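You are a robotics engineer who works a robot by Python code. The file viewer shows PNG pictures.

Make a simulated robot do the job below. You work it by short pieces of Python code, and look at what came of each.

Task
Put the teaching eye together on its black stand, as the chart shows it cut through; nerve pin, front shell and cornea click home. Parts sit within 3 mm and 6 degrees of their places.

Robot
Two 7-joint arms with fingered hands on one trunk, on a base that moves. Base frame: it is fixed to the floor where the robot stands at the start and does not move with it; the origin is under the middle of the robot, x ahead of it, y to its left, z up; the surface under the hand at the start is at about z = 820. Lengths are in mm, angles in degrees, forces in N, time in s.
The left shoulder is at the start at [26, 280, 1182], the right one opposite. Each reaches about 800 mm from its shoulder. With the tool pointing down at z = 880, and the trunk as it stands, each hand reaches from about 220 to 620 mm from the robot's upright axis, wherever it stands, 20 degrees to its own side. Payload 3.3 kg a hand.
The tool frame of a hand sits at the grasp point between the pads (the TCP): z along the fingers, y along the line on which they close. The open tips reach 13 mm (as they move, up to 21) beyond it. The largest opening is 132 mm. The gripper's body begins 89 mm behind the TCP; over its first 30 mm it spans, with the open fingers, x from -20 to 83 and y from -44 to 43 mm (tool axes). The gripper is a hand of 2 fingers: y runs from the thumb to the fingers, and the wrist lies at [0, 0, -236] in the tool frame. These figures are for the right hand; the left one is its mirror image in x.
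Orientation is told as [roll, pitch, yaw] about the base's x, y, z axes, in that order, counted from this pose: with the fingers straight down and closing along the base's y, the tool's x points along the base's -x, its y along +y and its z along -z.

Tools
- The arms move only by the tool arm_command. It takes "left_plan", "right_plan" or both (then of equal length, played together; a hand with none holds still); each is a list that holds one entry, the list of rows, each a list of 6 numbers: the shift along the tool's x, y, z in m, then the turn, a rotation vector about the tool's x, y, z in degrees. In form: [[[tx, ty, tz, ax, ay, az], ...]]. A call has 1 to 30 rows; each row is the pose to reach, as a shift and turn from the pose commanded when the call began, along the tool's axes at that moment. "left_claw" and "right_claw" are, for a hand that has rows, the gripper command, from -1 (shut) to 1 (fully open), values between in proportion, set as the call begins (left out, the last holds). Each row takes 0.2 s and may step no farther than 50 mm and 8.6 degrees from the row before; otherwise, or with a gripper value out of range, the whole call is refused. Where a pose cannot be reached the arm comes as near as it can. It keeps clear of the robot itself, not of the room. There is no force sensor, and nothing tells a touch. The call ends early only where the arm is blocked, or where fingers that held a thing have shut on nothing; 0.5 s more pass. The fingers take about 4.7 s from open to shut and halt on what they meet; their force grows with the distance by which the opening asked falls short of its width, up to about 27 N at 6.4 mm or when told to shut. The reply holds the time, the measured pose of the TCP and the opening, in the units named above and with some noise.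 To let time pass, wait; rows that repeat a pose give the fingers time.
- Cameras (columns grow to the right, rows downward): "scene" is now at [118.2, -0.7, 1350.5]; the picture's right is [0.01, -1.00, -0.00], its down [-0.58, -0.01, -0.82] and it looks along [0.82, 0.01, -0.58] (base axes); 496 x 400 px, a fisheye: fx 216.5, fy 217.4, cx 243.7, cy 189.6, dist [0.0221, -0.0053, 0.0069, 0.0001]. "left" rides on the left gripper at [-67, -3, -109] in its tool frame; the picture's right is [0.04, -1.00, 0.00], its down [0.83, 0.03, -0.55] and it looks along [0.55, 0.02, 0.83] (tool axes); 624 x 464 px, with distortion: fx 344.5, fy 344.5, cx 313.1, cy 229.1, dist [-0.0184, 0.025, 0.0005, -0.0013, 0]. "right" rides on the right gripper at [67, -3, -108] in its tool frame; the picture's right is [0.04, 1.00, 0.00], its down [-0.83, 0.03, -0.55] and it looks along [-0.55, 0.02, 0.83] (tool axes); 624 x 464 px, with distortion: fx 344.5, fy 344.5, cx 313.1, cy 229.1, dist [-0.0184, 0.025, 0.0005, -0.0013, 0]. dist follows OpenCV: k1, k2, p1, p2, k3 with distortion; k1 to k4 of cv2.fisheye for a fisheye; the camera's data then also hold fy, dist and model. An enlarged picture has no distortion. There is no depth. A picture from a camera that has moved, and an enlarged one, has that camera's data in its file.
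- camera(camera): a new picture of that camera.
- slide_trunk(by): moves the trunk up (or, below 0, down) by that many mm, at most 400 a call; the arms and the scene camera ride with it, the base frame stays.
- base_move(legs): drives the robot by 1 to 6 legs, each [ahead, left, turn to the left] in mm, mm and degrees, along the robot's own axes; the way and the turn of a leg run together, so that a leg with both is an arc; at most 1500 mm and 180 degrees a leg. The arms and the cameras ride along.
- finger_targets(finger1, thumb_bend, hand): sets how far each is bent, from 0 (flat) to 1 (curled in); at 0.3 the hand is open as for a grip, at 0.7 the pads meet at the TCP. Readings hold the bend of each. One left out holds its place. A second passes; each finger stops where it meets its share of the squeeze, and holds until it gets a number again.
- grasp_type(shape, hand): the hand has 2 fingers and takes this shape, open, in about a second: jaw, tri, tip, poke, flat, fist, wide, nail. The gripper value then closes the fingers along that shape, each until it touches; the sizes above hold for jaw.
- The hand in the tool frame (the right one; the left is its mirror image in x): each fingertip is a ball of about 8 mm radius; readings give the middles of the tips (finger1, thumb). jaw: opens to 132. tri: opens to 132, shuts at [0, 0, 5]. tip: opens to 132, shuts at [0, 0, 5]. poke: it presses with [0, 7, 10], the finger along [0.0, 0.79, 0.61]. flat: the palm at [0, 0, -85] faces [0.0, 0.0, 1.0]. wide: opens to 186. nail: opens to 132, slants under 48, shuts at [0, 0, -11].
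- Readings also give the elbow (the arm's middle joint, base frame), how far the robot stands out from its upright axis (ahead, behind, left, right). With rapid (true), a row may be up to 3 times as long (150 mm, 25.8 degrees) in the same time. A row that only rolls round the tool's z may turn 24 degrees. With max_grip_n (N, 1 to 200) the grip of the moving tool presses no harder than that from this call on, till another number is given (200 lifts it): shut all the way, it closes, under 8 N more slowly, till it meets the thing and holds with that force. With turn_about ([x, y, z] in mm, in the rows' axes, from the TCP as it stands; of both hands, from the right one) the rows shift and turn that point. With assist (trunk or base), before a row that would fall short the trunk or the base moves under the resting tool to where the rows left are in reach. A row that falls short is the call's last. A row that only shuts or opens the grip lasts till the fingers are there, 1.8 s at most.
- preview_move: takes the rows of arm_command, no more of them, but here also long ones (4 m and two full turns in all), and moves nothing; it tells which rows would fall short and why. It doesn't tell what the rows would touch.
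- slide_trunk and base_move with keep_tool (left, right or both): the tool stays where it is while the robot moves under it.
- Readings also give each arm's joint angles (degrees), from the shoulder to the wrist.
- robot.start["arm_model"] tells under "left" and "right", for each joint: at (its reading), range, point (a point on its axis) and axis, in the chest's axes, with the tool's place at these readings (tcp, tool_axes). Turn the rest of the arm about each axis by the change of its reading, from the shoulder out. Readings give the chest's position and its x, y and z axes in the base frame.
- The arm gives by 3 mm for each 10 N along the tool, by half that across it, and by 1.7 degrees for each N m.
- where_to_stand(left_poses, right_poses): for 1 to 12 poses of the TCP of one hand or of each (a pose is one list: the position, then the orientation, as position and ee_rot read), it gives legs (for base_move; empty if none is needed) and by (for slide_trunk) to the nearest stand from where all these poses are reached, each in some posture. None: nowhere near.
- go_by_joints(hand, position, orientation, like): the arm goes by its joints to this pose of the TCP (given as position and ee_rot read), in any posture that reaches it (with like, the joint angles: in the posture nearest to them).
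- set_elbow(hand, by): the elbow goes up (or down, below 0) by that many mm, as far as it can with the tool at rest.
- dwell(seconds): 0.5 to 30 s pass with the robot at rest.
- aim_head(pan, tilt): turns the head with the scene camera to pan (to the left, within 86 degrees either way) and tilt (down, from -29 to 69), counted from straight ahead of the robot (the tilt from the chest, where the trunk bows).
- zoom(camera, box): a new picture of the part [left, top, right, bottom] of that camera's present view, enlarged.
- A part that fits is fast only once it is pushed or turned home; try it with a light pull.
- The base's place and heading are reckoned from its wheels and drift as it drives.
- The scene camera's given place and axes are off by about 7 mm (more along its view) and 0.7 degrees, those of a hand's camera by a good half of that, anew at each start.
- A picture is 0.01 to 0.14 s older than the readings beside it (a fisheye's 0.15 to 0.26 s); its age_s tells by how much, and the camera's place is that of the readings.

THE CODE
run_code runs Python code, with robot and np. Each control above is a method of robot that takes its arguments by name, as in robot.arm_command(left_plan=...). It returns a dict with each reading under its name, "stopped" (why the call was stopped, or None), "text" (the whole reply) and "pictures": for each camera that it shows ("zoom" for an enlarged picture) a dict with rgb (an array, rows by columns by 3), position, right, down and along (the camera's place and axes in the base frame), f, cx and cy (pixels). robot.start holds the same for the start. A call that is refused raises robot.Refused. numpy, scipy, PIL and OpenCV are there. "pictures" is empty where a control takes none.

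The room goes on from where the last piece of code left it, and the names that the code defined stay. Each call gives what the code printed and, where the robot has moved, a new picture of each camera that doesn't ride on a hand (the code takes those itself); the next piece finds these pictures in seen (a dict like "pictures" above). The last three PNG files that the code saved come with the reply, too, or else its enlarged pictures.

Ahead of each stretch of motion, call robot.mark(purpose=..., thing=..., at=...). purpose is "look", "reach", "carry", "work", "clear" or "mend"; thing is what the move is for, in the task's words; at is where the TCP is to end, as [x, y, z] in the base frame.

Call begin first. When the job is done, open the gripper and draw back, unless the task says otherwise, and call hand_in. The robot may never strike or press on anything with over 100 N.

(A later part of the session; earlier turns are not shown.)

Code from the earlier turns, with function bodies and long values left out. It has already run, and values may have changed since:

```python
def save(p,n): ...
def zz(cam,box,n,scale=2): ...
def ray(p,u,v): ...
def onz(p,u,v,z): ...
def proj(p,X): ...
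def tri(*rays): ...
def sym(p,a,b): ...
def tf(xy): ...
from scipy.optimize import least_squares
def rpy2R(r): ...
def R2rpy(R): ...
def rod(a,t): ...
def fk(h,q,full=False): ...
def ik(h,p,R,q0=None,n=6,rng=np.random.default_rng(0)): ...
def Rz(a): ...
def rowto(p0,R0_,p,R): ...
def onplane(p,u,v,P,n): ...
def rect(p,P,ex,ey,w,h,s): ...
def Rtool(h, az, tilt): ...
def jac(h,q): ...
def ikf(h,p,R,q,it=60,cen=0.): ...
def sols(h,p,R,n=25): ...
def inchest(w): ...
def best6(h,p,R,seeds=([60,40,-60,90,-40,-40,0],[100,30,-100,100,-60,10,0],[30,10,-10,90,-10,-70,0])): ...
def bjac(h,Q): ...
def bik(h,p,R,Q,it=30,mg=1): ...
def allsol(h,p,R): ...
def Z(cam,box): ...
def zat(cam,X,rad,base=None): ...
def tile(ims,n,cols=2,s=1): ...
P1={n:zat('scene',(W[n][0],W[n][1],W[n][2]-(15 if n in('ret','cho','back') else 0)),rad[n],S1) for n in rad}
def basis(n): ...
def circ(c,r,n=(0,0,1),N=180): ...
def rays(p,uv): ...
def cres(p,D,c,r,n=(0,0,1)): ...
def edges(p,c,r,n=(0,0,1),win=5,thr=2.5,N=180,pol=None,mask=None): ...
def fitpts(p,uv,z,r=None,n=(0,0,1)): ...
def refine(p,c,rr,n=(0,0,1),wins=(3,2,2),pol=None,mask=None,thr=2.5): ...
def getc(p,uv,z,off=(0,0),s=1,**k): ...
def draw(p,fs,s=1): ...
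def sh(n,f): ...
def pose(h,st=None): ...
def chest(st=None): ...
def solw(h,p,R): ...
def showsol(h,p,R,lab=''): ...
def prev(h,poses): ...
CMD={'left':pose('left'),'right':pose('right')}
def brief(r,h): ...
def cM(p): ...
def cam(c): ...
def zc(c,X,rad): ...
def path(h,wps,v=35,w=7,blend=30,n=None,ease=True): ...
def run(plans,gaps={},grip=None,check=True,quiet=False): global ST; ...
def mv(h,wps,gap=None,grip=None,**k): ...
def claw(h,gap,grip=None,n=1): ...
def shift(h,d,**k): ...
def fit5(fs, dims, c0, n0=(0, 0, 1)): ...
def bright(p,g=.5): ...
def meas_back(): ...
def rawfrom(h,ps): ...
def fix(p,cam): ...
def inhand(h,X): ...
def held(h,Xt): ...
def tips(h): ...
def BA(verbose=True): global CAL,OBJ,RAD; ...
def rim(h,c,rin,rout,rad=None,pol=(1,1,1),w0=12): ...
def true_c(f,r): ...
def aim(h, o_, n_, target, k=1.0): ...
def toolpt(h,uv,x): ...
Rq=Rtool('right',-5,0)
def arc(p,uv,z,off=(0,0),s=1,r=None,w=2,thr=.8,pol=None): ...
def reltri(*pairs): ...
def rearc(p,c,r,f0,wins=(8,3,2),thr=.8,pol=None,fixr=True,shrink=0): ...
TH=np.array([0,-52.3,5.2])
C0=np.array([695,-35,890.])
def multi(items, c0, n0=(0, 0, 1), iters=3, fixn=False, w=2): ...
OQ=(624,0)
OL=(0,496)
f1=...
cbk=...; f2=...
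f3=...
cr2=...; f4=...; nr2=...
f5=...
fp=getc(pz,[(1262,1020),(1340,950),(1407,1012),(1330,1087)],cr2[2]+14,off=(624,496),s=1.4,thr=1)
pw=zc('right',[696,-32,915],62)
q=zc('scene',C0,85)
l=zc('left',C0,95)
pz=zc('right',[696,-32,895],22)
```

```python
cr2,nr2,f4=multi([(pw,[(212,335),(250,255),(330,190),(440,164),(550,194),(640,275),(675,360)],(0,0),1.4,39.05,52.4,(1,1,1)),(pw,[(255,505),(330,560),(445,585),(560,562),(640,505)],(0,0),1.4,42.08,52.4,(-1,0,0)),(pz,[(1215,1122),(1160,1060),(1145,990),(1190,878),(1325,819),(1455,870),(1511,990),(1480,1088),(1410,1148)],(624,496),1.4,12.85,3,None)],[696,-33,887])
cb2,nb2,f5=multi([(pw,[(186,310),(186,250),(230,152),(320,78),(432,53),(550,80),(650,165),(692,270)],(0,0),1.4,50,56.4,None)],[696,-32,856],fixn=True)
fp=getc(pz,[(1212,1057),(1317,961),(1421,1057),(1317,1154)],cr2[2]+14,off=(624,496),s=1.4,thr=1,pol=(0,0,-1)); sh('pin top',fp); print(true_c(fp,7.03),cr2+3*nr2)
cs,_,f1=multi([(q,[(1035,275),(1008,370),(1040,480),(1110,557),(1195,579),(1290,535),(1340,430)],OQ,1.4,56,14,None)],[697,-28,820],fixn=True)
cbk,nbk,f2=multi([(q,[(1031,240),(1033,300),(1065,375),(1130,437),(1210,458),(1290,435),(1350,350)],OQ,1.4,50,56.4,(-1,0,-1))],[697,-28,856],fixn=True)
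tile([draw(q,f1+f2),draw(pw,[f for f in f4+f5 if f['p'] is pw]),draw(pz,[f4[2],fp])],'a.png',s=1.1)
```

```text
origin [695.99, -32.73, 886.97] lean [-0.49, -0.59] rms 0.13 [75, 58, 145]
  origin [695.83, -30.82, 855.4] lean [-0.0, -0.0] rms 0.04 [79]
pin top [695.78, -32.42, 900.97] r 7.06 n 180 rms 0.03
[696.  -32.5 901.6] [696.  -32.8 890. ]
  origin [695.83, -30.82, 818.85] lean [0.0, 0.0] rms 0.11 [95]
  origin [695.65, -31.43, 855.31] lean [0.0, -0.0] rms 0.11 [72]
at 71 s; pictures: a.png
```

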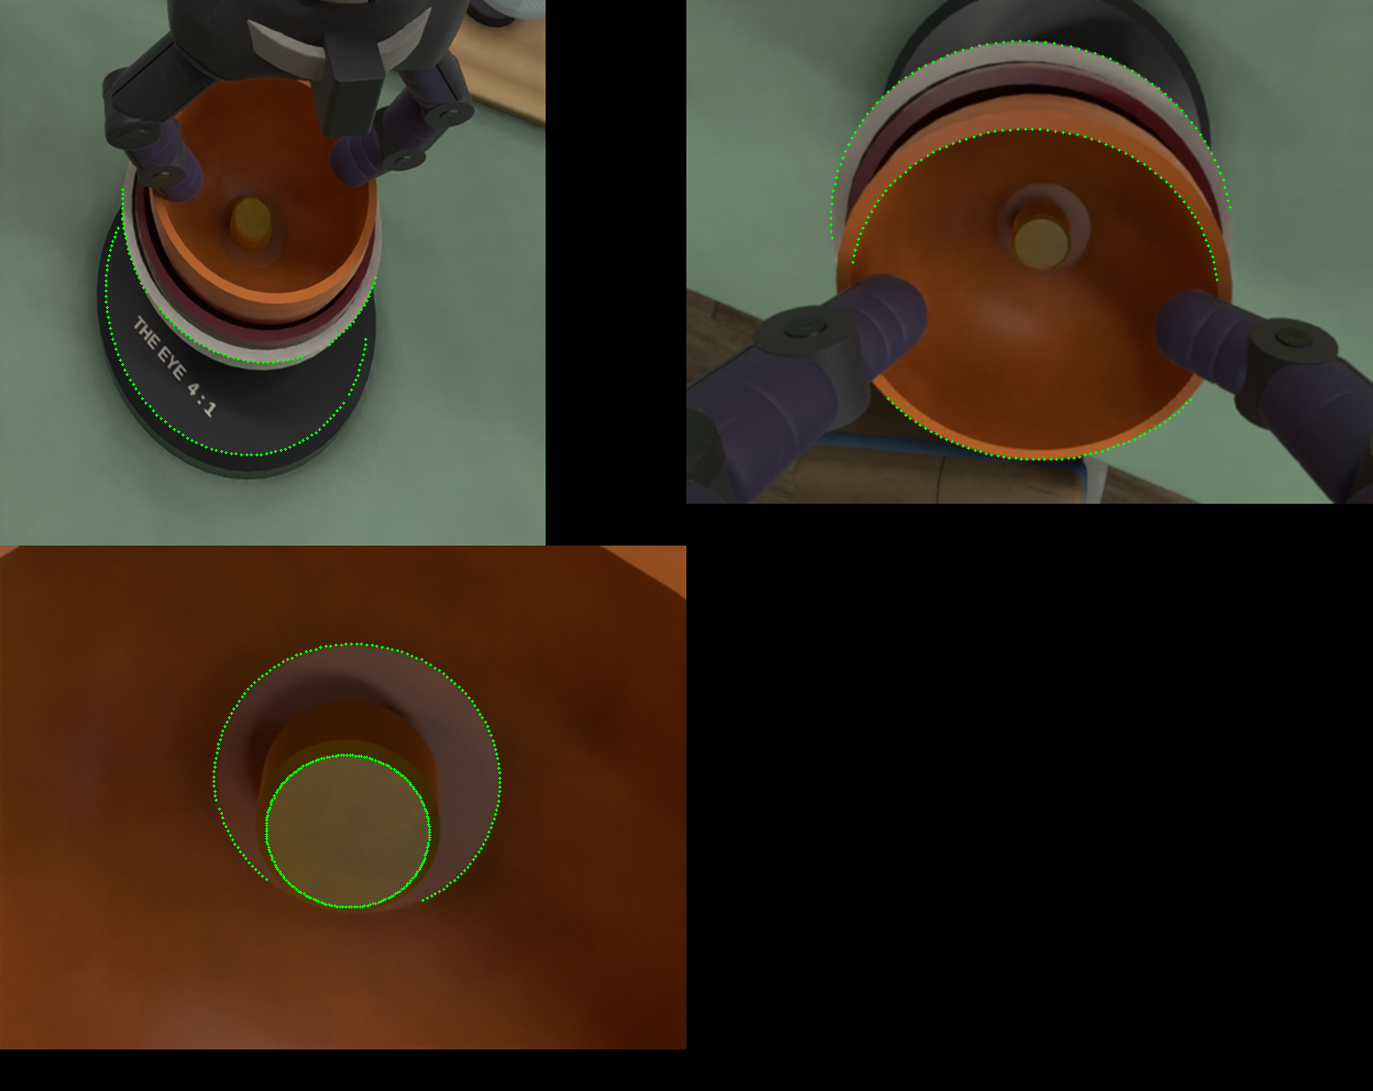

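```python
p0,R_=CMD['right']
run({'right':[(p0+d,R_) for d in np.array([[0,1.5,-1],[0,2.2,-4],[0,2.2,-8],[0,2.2,-12],[0,2.2,-15.3]])]})
pw=zc('right',[696,-31,905],62); q=zc('scene',C0,85); l=zc('left',C0,95); pz=zc('right',[696,-31,882],22)
tile([pw,q,l,pz],'a.png',s=1.2)
```

```text
t 74.9 stopped: None right [695.2, -39.5, 931.1] [0.1, -0.2, 175.1] gap 66.0 bend [0.6, 0.45] tips [[0.0, 24.7, 5.0], [-0.1, -39.4, 5.0]] 
  q [117.8, -0.7, -106.0, 110.1, -65.8, 18.9, -74.0] chest [418.4, 65.3, 1183.0] [406.6, 66.6, -9.7]
  rows 5 err [0.36, -0.8, 0.2] [-0.08, 0.21, 0.1]
at 75 s; pictures: scene, a.png
```

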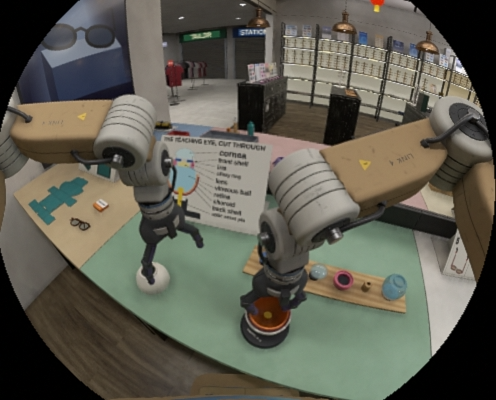

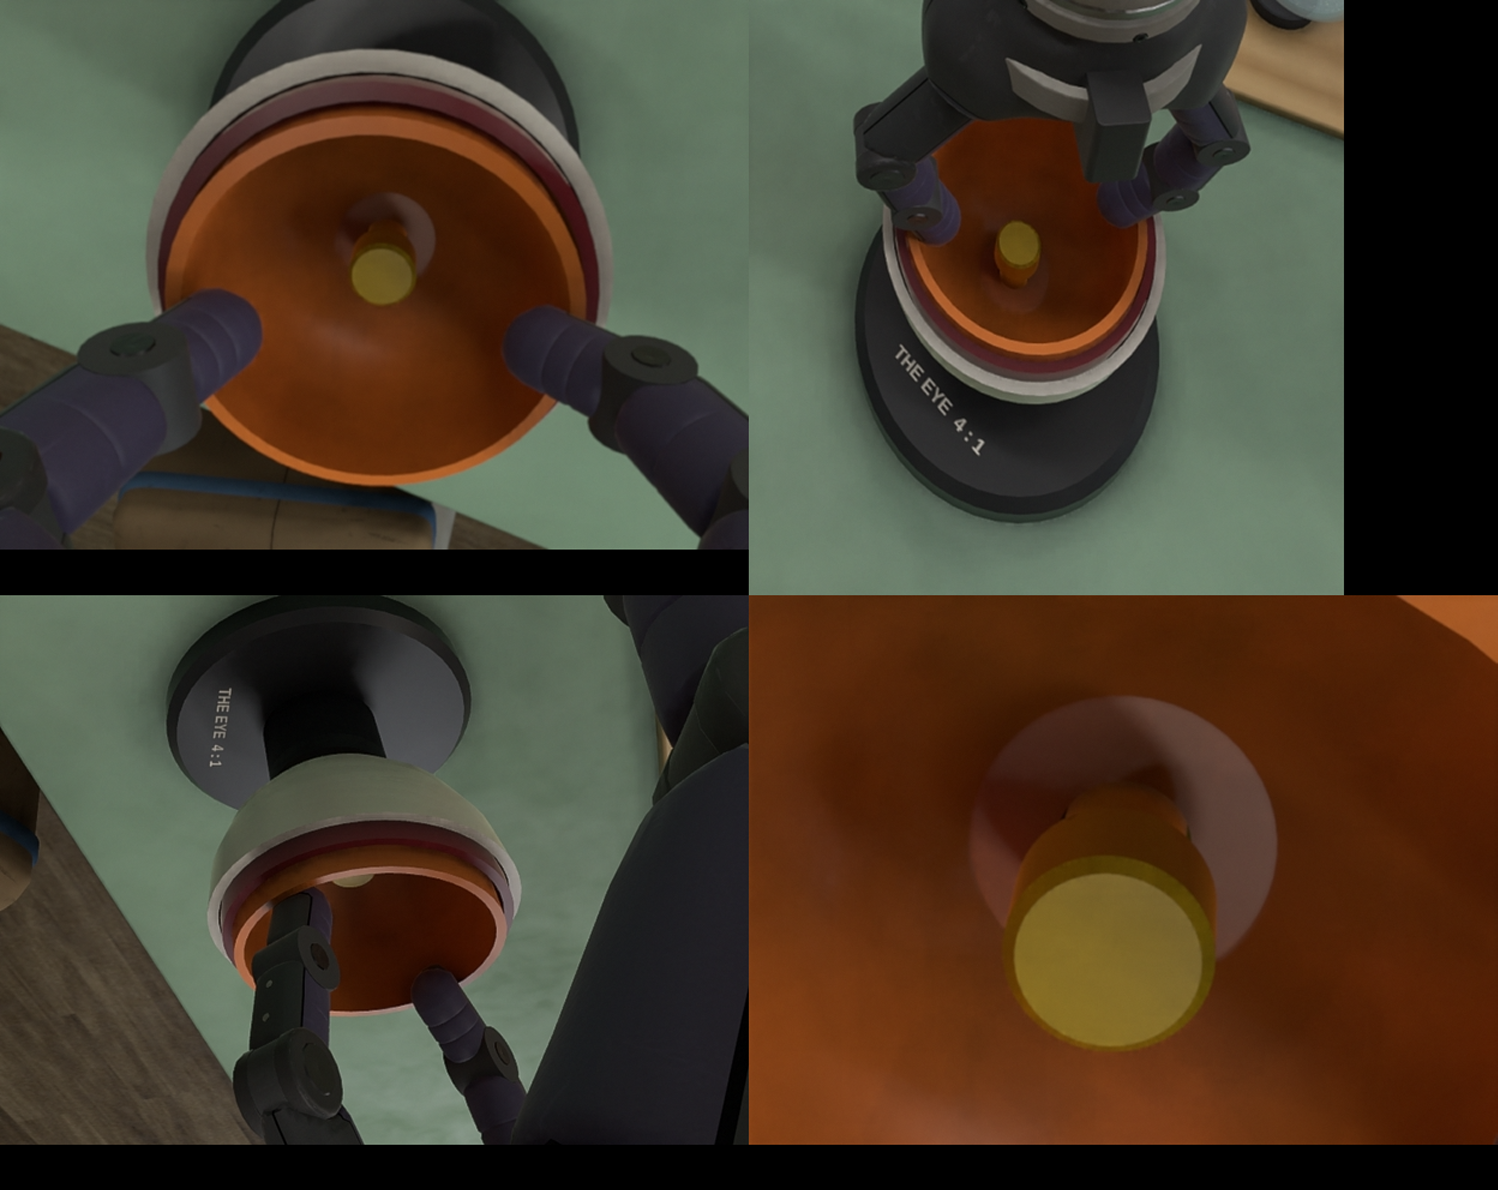

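```python
ps_=fix(dict(P1['stand']),'scene'); 
a_=refine(ps_,onz(ps_,230.5,173,856),5.7,wins=(3,2,2),thr=1); sh('hole then',a_)
b_=refine(ps_,np.r_[a_['c'][:2],834],56,wins=(4,2,2),thr=.7); sh('base top then',b_)
b2_=refine(ps_,np.r_[a_['c'][:2],830],60,wins=(4,2,2),pol=(1,1,1),mask=lambda E:E[:,1]<215); sh('base edge then',b2_)
b3=refine(q,[696,-31,834],b_['r'],wins=(4,2,2),thr=.7,mask=lambda E:(np.hypot(E[:,0]-230,(E[:,1]-200)*.92)>128)); sh('base top now',b3)
fq=refine(q,[696,-31,912.2],50,wins=(4,2,2),pol=(-1,0,-1),mask=lambda E:E[:,1]>190); sh('back rim',fq)
fpq=getc(q,[(999,243),(1018,222),(1037,243),(1018,264)],901.5,off=OQ,s=1.2,thr=1,wins=(2,2)); sh('pin scene',fpq)
fp=getc(pz,[(1014,958),(1108,873),(1202,958),(1108,1045)],901.3,off=(624,496),s=1.2,thr=1,pol=(0,0,-1)); sh('pin top',fp); print(true_c(fp,7.03))
ffl=arc(pz,[(1005,925),(970,845),(1010,745),(1122,695),(1235,740),(1277,845),(1230,945)],874.6,s=1.2,off=(624,496)); sh('flat',ffl)
fb_=arc(pw,[(155,305),(146,245),(185,148),(270,75),(375,49),(480,73),(570,150),(613,275)],912,s=1.2); sh('back hand',fb_)
fe_=arc(pw,[(212,120),(225,75),(260,25),(290,4)],830,s=1.2,r=60); fe2=arc(pw,[(500,5),(540,45),(570,100),(578,148)],830,s=1.2,r=60)
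c_,r_,_=fitpts(pw,np.r_[fe_['E'],fe2['E']],829.6); print('base edge hand',c_.round(2).tolist(),r_)
```

```text
hole then [698.89, 1.93, 856.0] r 5.67 n 180 rms 0.04
base top then [698.95, 1.88, 834.0] r 55.88 n 175 rms 0.08
base edge then [698.93, 1.87, 830.0] r 59.85 n 94 rms 0.06
base top now [695.35, -30.73, 834.0] r 55.89 n 94 rms 0.07
back rim [695.34, -31.38, 912.2] r 49.95 n 79 rms 0.09
pin scene [694.18, -30.46, 901.5] r 7.07 n 180 rms 0.11
pin top [697.52, -30.84, 901.3] r 6.90 n 180 rms 0.01
[696.3 -30.6 898.6]
flat [695.8, -30.56, 874.6] r 12.98 n 124 rms 0.04
back hand [696.17, -31.16, 912.0] r 50.10 n 86 rms 0.05
base edge hand [697.03, -31.18, 829.6] 59.07599676187187
at 75 s; pictures: none, as the robot has not moved
```

```python
robot.mark(purpose='clear',thing='retina',at=(CMD['right'][0]+[0,0,22]).tolist())
ST=robot.finger_targets(finger1=0.66,thumb_bend=0.545,hand='right'); brief(ST,'right')
pw=zc('right',[696,-31,905],62); q=zc('scene',C0,85); l=zc('left',C0,95)
b3=refine(q,[696,-31,834],b_['r'],wins=(6,2,2),thr=.7,mask=lambda E:(np.hypot(E[:,0]-230,(E[:,1]-200)*.92)>128)); sh('base top now',b3)
tile([pw,q,l],'a.png',s=1.2)
```

```text
t 76.0 stopped: None right [695.3, -39.6, 931.3] [0.1, -0.1, 175.1] gap 25.9 bend [0.69, 0.55] tips [[0.3, 8.4, 6.2], [0.1, -30.9, 3.8]] 
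  q [117.8, -0.6, -106.0, 110.2, -65.8, 18.9, -74.0] chest [418.3, 65.3, 1183.0] [406.6, 66.6, -9.7]
base top now [695.39, -30.68, 834.0] r 55.88 n 93 rms 0.07
at 76 s; pictures: scene, a.png
```

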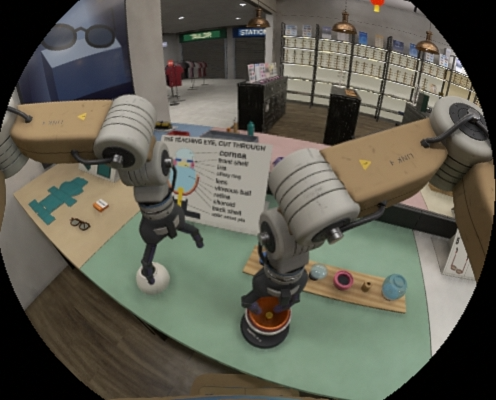

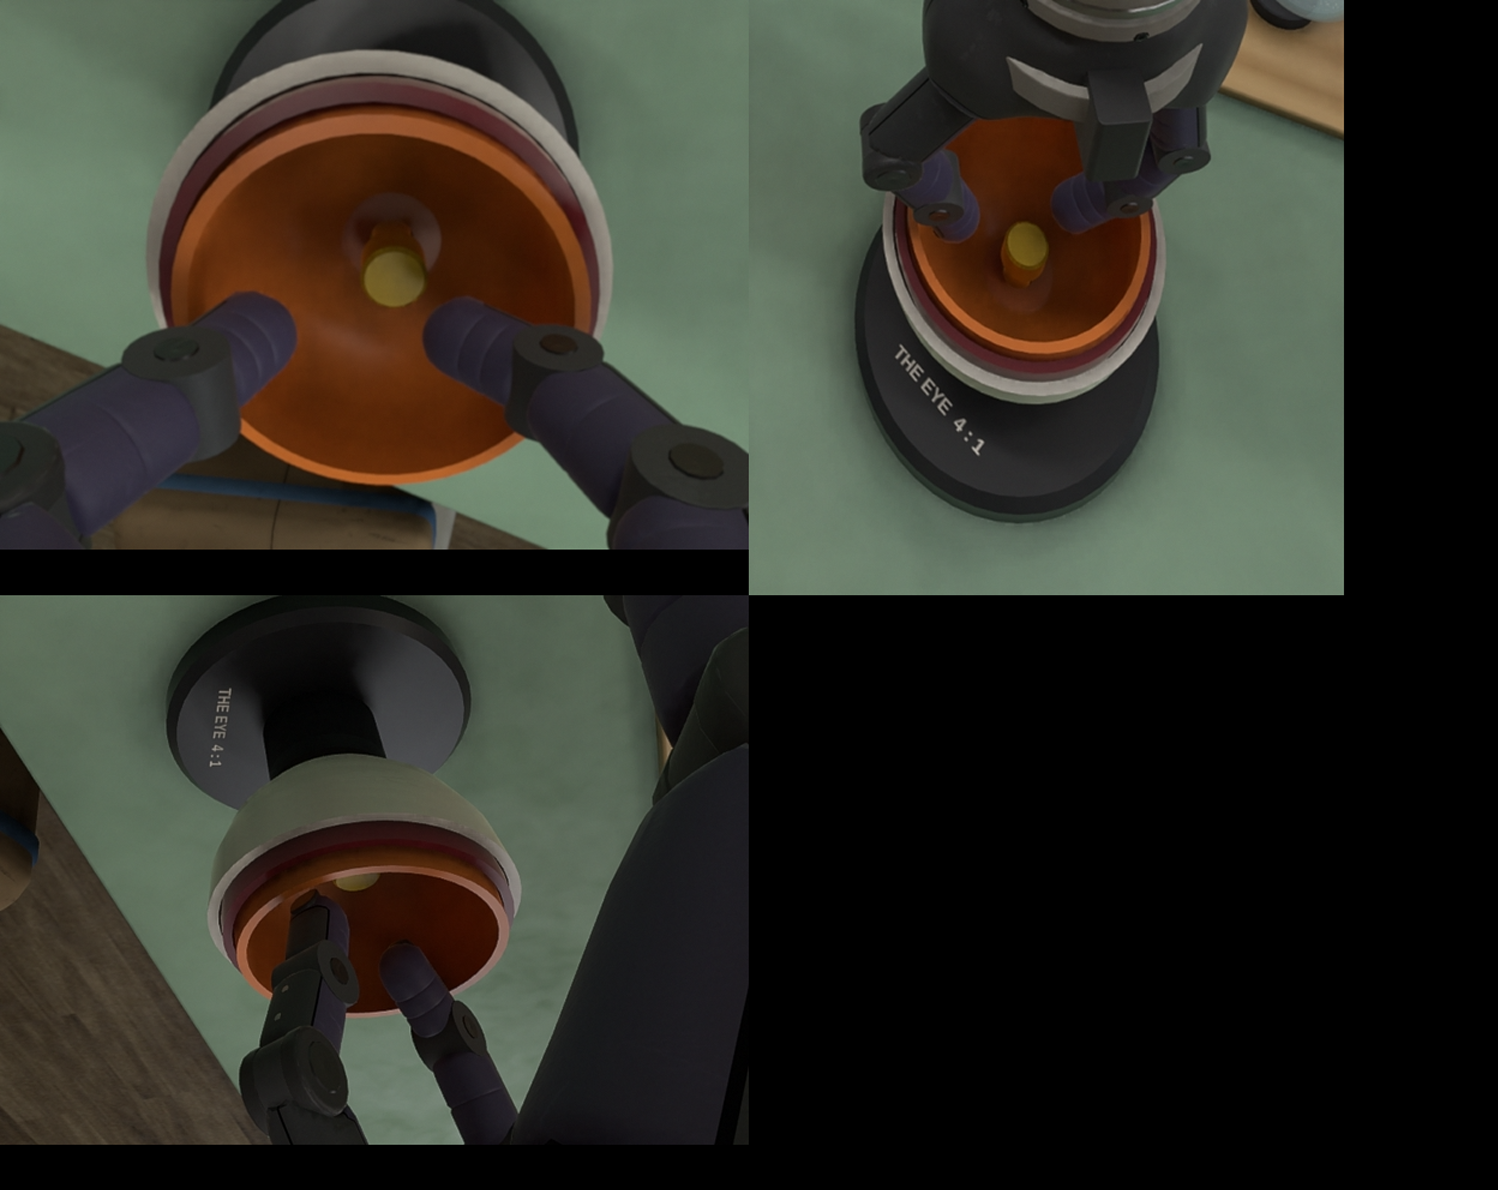

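```python
SC=np.array([696.1,-30.7,820.]); shift('right',[0,0,17],n=2)
t=np.array([696.3,-32,943])-Rq@TH
robot.mark(purpose='reach',thing='optic nerve pin',at=t.tolist())
mv('right',[(t,Rq)],gap=88,n=11)
print(tips('right'))
pp=zc('right',[696,-31,910],50); qz=zc('scene',[696,-31,905],60)
tile([draw(pp,[(tips('right')[1],8,tips('right')[1]-pp['position'])]),draw(qz,[(tips('right')[1],8,tips('right')[1]-qz['position'])])],'a.png',s=1.5)
```

```text
t 76.7 stopped: None right [695.0, -39.1, 948.1] [0.1, -0.1, 175.1] gap 25.7 bend [0.69, 0.55] tips [[0.3, 8.4, 6.2], [0.1, -30.9, 3.8]] 
  q [119.8, 0.0, -104.4, 110.0, -66.8, 21.4, -74.3] chest [418.2, 65.3, 1183.1] [406.6, 66.6, -9.7]
  rows 2 err [0.16, -0.4, 0.2] [-0.09, 0.11, 0.1]
t 79.8 stopped: None right [692.8, -84.6, 948.5] [0.1, -0.1, 175.1] gap 86.9 bend [0.43, 0.44] tips [[0.6, 51.9, 5.5], [0.6, -52.2, 3.1]] 
  q [120.1, 8.5, -105.7, 116.9, -67.2, 19.9, -76.6] chest [418.0, 64.5, 1182.8] [406.6, 66.6, -9.7]
  rows 11 err [1.06, -0.5, 0.3] [-0.09, 0.11, 0.1]
[[ 687.8 -135.9  942.7]
 [ 696.9  -32.2  945.1]]
at 80 s; pictures: scene, a.png
```

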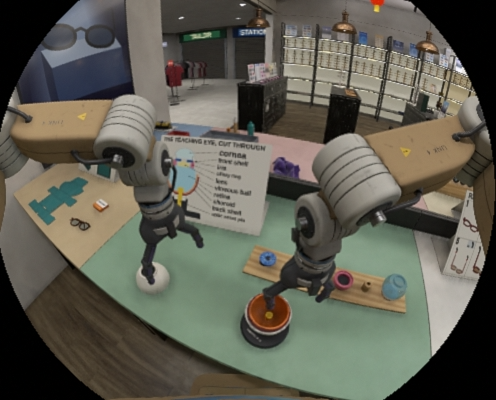

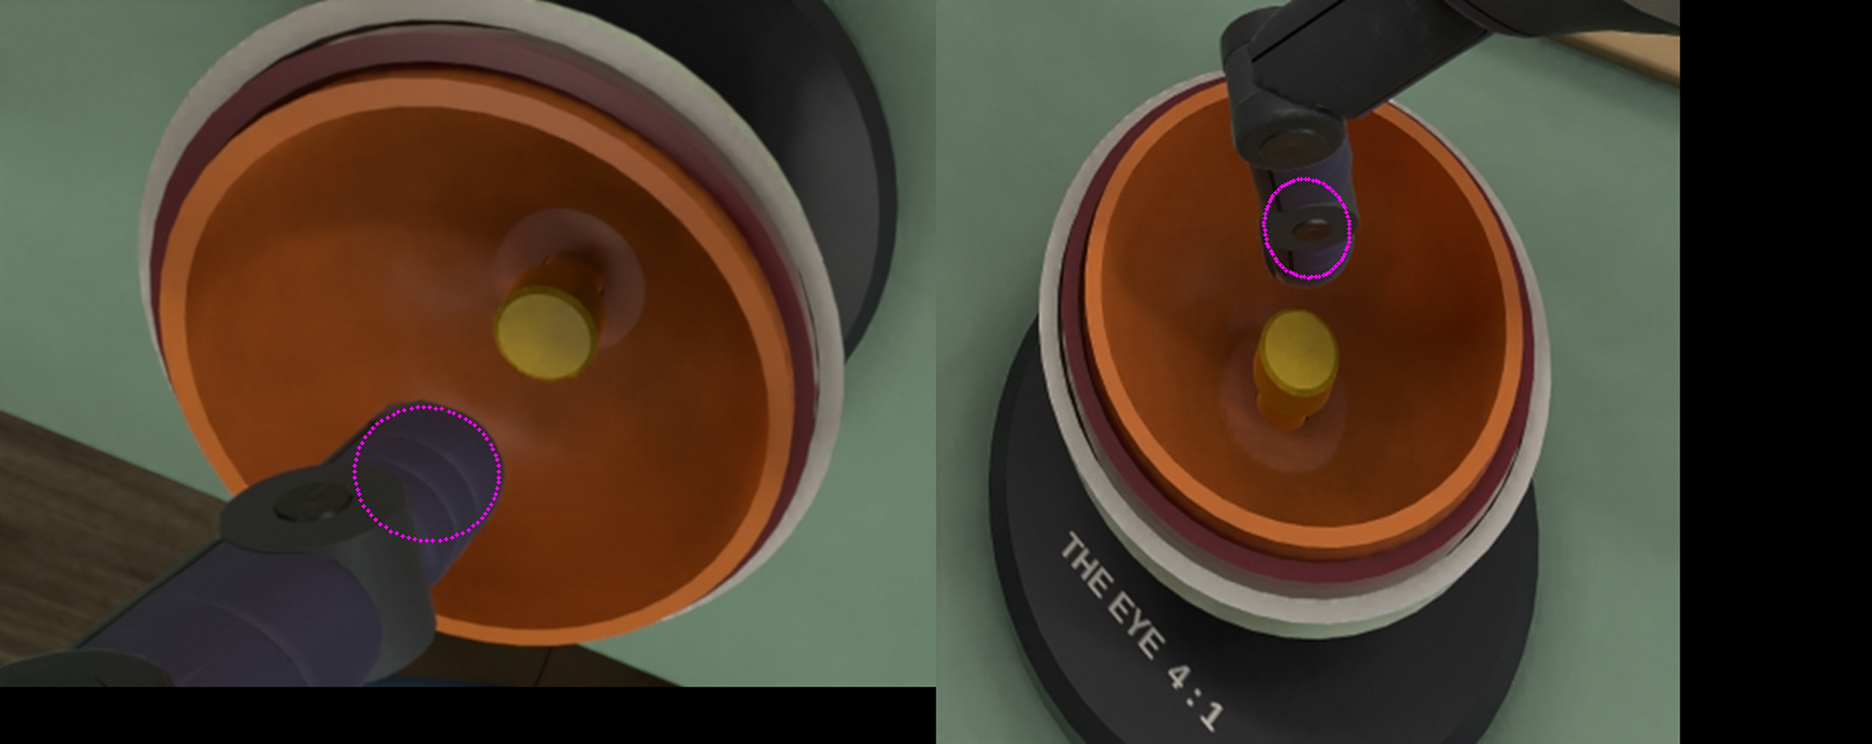

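```python
fp=getc(pp,[(500,331),(543,293),(591,335),(549,375)],898.6,s=1.5,thr=1,pol=(0,0,-1),wins=(2,2)); sh('pin top',fp)
fr=arc(pp,[(240,470),(185,320),(240,175),(415,106),(600,158),(735,290),(770,430),(700,580),(550,630),(450,623)],923.6,s=1.5,pol=(1,1,1)); sh('ret',fr); print(true_c(fr,39.05))
fb_=arc(pp,[(150,330),(138,240),(170,110),(260,20)],912,s=1.5,r=50); fb2_=arc(pp,[(520,8),(680,90),(800,235),(845,380),(820,500)],912,s=1.5,r=50); print('back',fitpts(pp,np.r_[fb_['E'],fb2_['E']],912,r=50)[0])
TH=np.array([.3,-52.2,4.6]); at=lambda x,y,z:(np.array([x,y,z])-Rq@TH,Rq)
px,py=fp['c'][:2]
robot.mark(purpose='work',thing='optic nerve pin',at=at(696.2,-30.8,890)[0].tolist())
run({'right':[at(px,py,z) for z in (935,922,912,907)]+[at((px+696.2)/2,(py-30.8)/2,904)]+[at(696.2,-30.8,z) for z in (901,898,895,892,890)]})
def pinlook():
    pp=zc('right',[696,-31,885],30); qz=zc('scene',[696,-31,890],20); l=zc('left',[696,-31,890],85)
    t=tips('right')[1]; print(t)
    tile([draw(pp,[(t,8,t-pp['position'])]),qz,l],'a.png',s=1.4); return pp,qz,l
pp,qz,l=pinlook()
```

```text
pin top [695.2, -33.59, 898.6] r 7.10 n 180 rms 0.12
ret [695.48, -31.98, 923.6] r 38.98 n 152 rms 0.07
[695.4 -31.9 923.3]
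back [695.9 -31.2 912.2]
t 82.3 stopped: None right [691.7, -81.9, 897.8] [-1.1, -0.1, 175.0] gap 89.4 bend [0.43, 0.43] tips [[0.6, 51.9, 5.5], [-0.4, -54.2, 4.8]] 
  q [112.8, 7.5, -109.8, 116.5, -64.6, 11.0, -77.1] chest [417.9, 64.8, 1182.8] [406.6, 66.6, -9.7]
  rows 10 err [0.35, 0.88, 3.2] [1.1, 0.0, -0.0]
[695.7 -28.7 889.8]
at 82 s; pictures: scene, a.png
```

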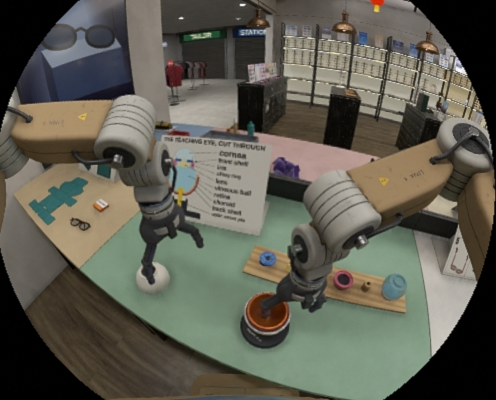

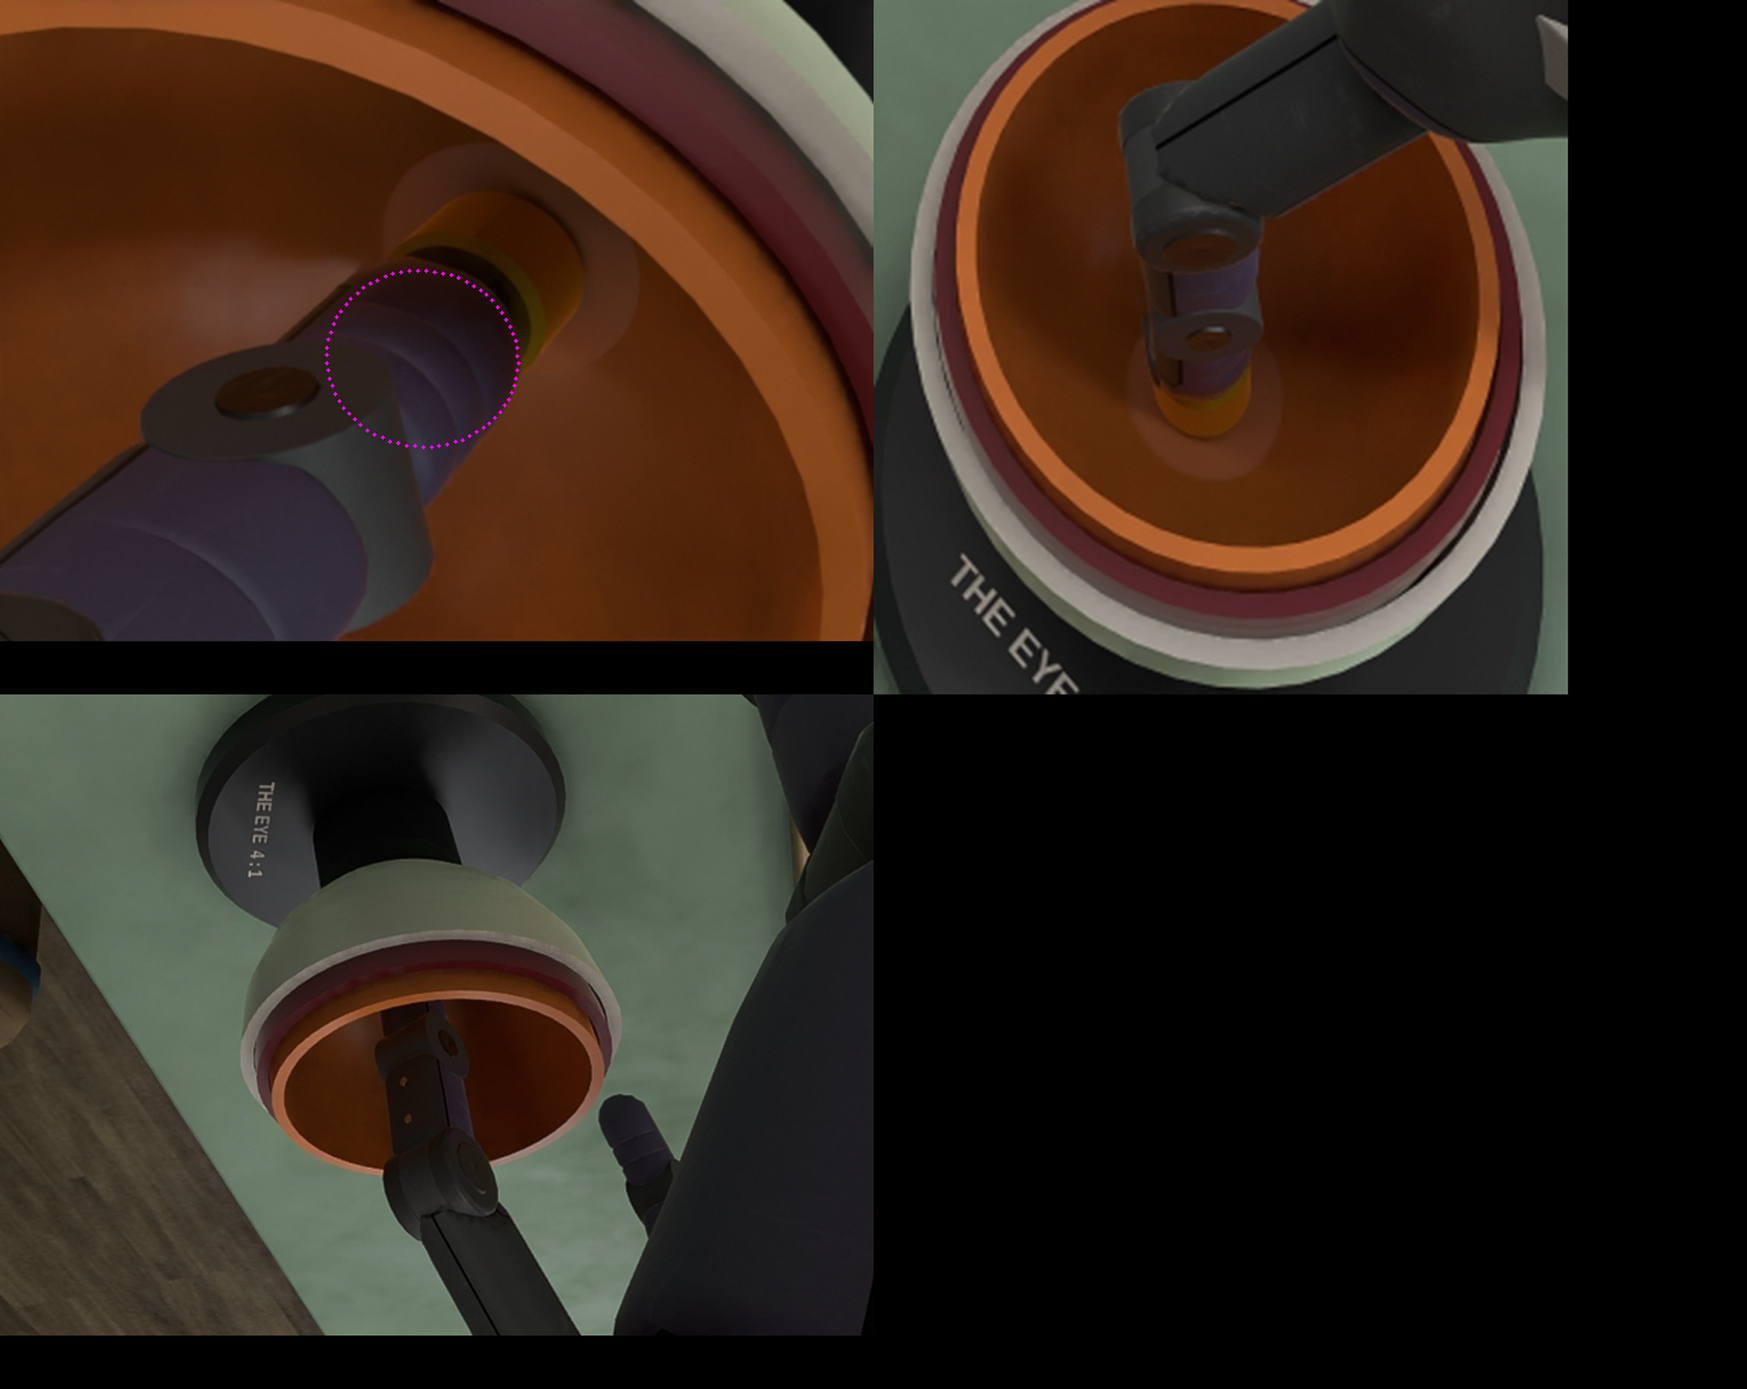

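```python
hb_h=arc(pp,[(450,205),(495,190),(545,208),(575,243),(583,280),(575,302)],874.6,s=1.4,r=8); sh('head bottom hand',hb_h)
fl1_=arc(pp,[(387,255),(383,222),(410,170),(478,141)],874.6,s=1.4,r=12.9); fl2_=arc(pp,[(630,232),(640,280),(622,338),(580,372)],874.6,s=1.4,r=12.9)
c_,r_,_=fitpts(pp,np.r_[fl1_['E'],fl2_['E']],874.6); print('flat hand',c_.round(2).tolist(),r_)
hb_q=arc(qz,[(1155,398),(1170,424),(1203,437),(1237,424),(1251,395)],874.6,s=1.4,off=OQ,r=8); sh('head bottom scene',hb_q)
fl_q=arc(qz,[(1145,350),(1126,400),(1150,458),(1207,480),(1262,455),(1282,400),(1268,355)],874.6,s=1.4,off=OQ); sh('flat scene',fl_q)
reltri((hb_h,c_),(hb_q,fl_q))
q=zc('scene',C0,85)
b3=refine(q,[696,-31,834],b_['r'],wins=(6,2,2),thr=.7,mask=lambda E:(np.hypot(E[:,0]-230,(E[:,1]-200)*.92)>128)); sh('base top now',b3)
fq=refine(q,[696,-30.5,912.2],50,wins=(4,2,2),pol=(-1,0,-1),mask=lambda E:E[:,1]>150); sh('back rim',fq)
fq=refine(q,[696,-29.5,923.6],39.05,wins=(4,2,2),pol=(1,1,1),mask=lambda E:E[:,1]>150); sh('ret rim',fq)
tile([draw(pp,[hb_h,fl1_,fl2_]),draw(qz,[hb_q,fl_q])],'a.png',s=1.4)
```

```text
head bottom hand [697.39, -31.39, 874.6] r 8.00 n 74 rms 0.06
flat hand [697.69, -32.51, 874.6] 12.551828254162805
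head bottom scene [697.07, -28.55, 874.6] r 8.17 n 68 rms 0.05
flat scene [695.51, -28.8, 874.6] r 13.01 n 102 rms 0.15
  rel [0.73, 0.42, 1.97] miss [0.19, 0.19]
base top now [695.73, -30.63, 834.0] r 55.87 n 90 rms 0.08
back rim [695.78, -29.4, 912.2] r 49.90 n 99 rms 0.09
ret rim [695.92, -28.68, 923.6] r 38.86 n 104 rms 0.05
at 82 s; pictures: a.png
```

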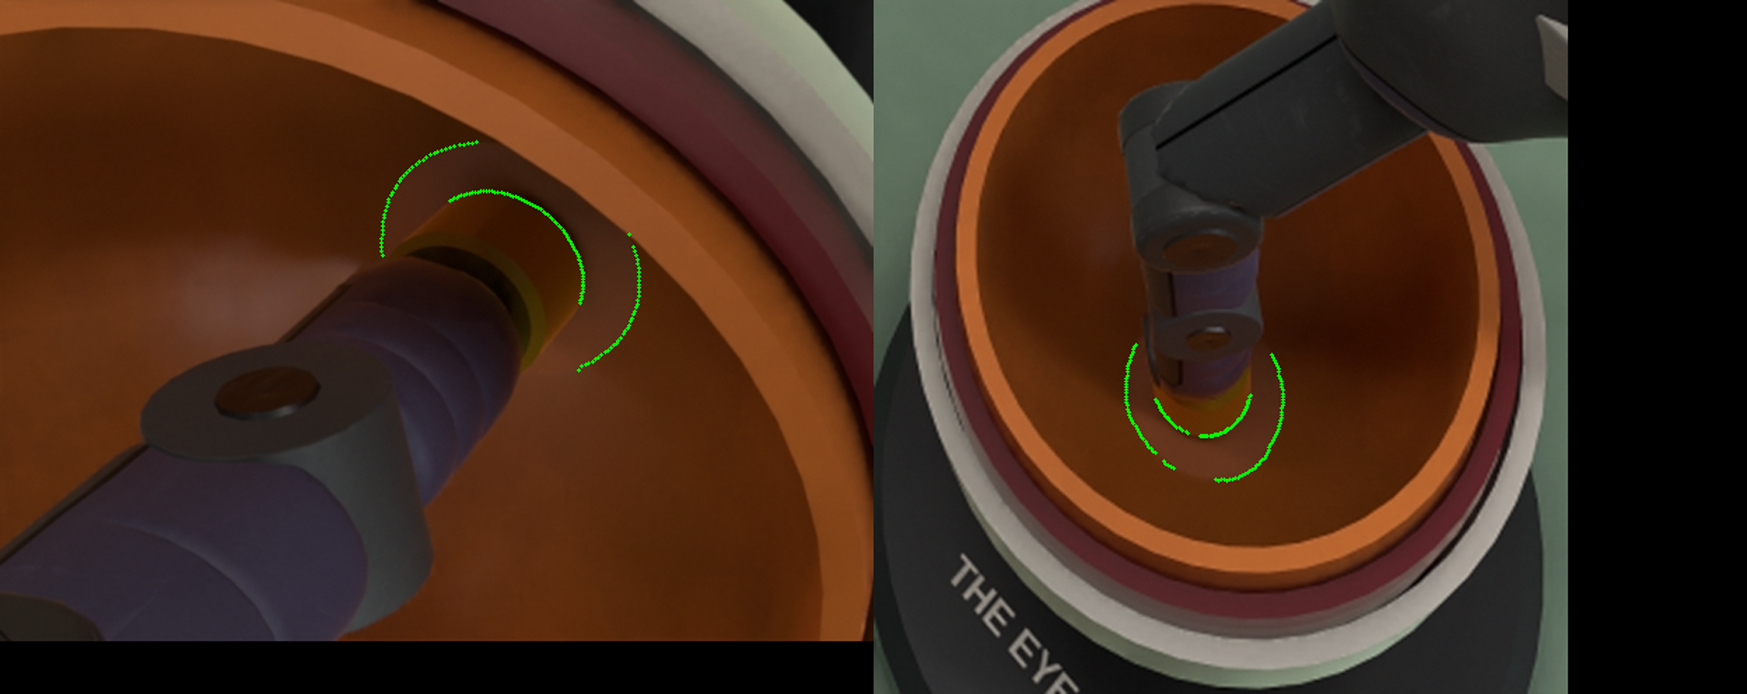

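```python
run({'right':[at(696.0,-32.8,889),at(695.9,-33.8,887),at(695.8,-34.7,885),at(695.8,-35.2,883.5)]})
pp,qz,l=pinlook()
q=zc('scene',C0,85)
b3=refine(q,[696,-31,834],b_['r'],wins=(6,2,2),thr=.7,mask=lambda E:(np.hypot(E[:,0]-230,(E[:,1]-200)*.92)>128)); sh('base top now',b3)
fq=refine(q,[696,-30.5,912.2],50,wins=(4,2,2),pol=(-1,0,-1),mask=lambda E:E[:,1]>150); sh('back rim',fq)
fq=refine(q,[696,-30.5,923.6],39.05,wins=(6,2,2),pol=(1,1,1),mask=lambda E:E[:,1]>150); sh('ret rim',fq)
```

```text
t 83.4 stopped: None right [691.3, -83.5, 895.2] [-2.1, 0.2, 175.3] gap 88.0 bend [0.43, 0.44] tips [[0.6, 51.9, 5.5], [-0.2, -53.4, 3.6]] 
  q [112.3, 8.8, -110.2, 117.1, -63.9, 10.1, -78.2] chest [416.5, 65.3, 1183.0] [406.6, 66.6, -9.7]
  rows 4 err [0.35, 3.68, 7.1] [2.08, -0.38, 0.3]
[695.4 -34.  884.5]
base top now [695.25, -30.81, 834.0] r 55.90 n 90 rms 0.07
back rim [695.3, -30.17, 912.2] r 49.98 n 99 rms 0.09
ret rim [695.51, -29.9, 923.6] r 38.95 n 106 rms 0.06
at 83 s; pictures: scene, a.png
```

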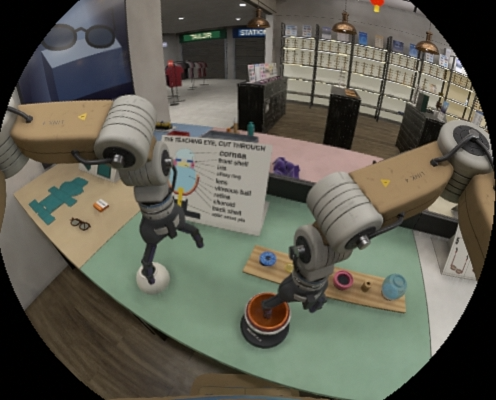

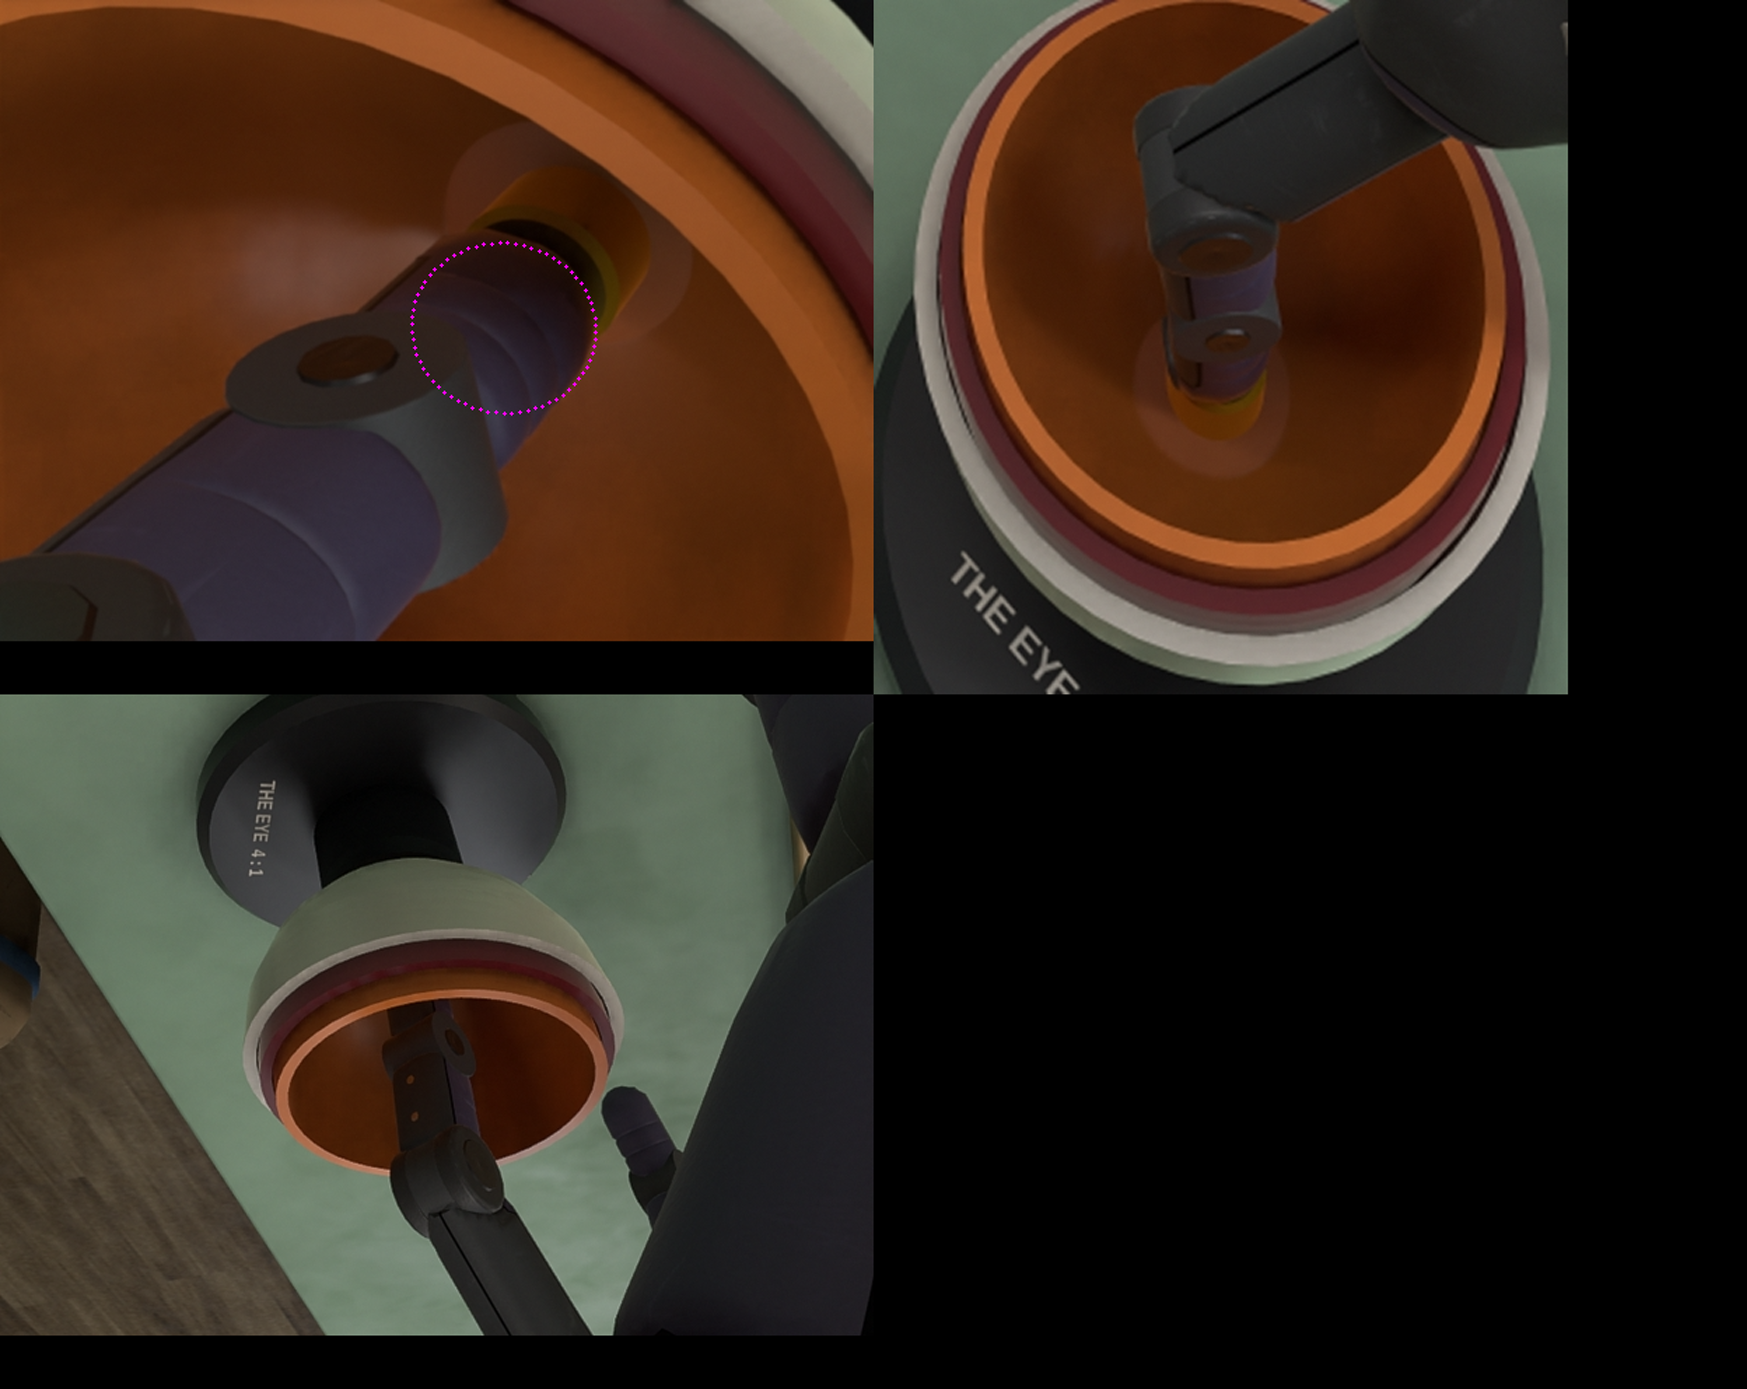

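```python
hb_h=arc(pp,[(520,178),(565,165),(615,183),(643,217),(650,252),(640,278)],874.6,s=1.4,r=7.6); sh('head bottom hand',hb_h)
fl1_=arc(pp,[(447,230),(445,200),(470,150),(528,122)],874.6,s=1.4,r=12.2); fl2_=arc(pp,[(690,240),(692,265),(675,310),(632,342)],874.6,s=1.4,r=12.2)
c_,r_,_=fitpts(pp,np.r_[fl1_['E'],fl2_['E']],874.6); print('flat hand',c_.round(2).tolist(),r_)
hb_q=arc(qz,[(1169,402),(1184,428),(1217,441),(1250,428),(1264,399)],874.6,s=1.4,off=OQ,r=8); sh('head bottom scene',hb_q)
fl_q=arc(qz,[(1153,345),(1134,396),(1158,454),(1215,476),(1270,451),(1290,396),(1278,355)],874.6,s=1.4,off=OQ); sh('flat scene',fl_q)
reltri((hb_h,c_),(hb_q,fl_q))
tile([draw(pp,[hb_h,fl1_,fl2_]),draw(qz,[hb_q,fl_q])],'a.png',s=1.4)
```

```text
head bottom hand [699.78, -38.27, 874.6] r 7.60 n 78 rms 0.05
flat hand [699.85, -37.99, 874.6] 12.055073307061026
head bottom scene [695.29, -30.74, 874.6] r 8.02 n 74 rms 0.04
flat scene [695.11, -30.13, 874.6] r 13.00 n 117 rms 0.17
  rel [0.08, -0.5, 0.38] miss [0.06, 0.06]
at 83 s; pictures: a.png
```

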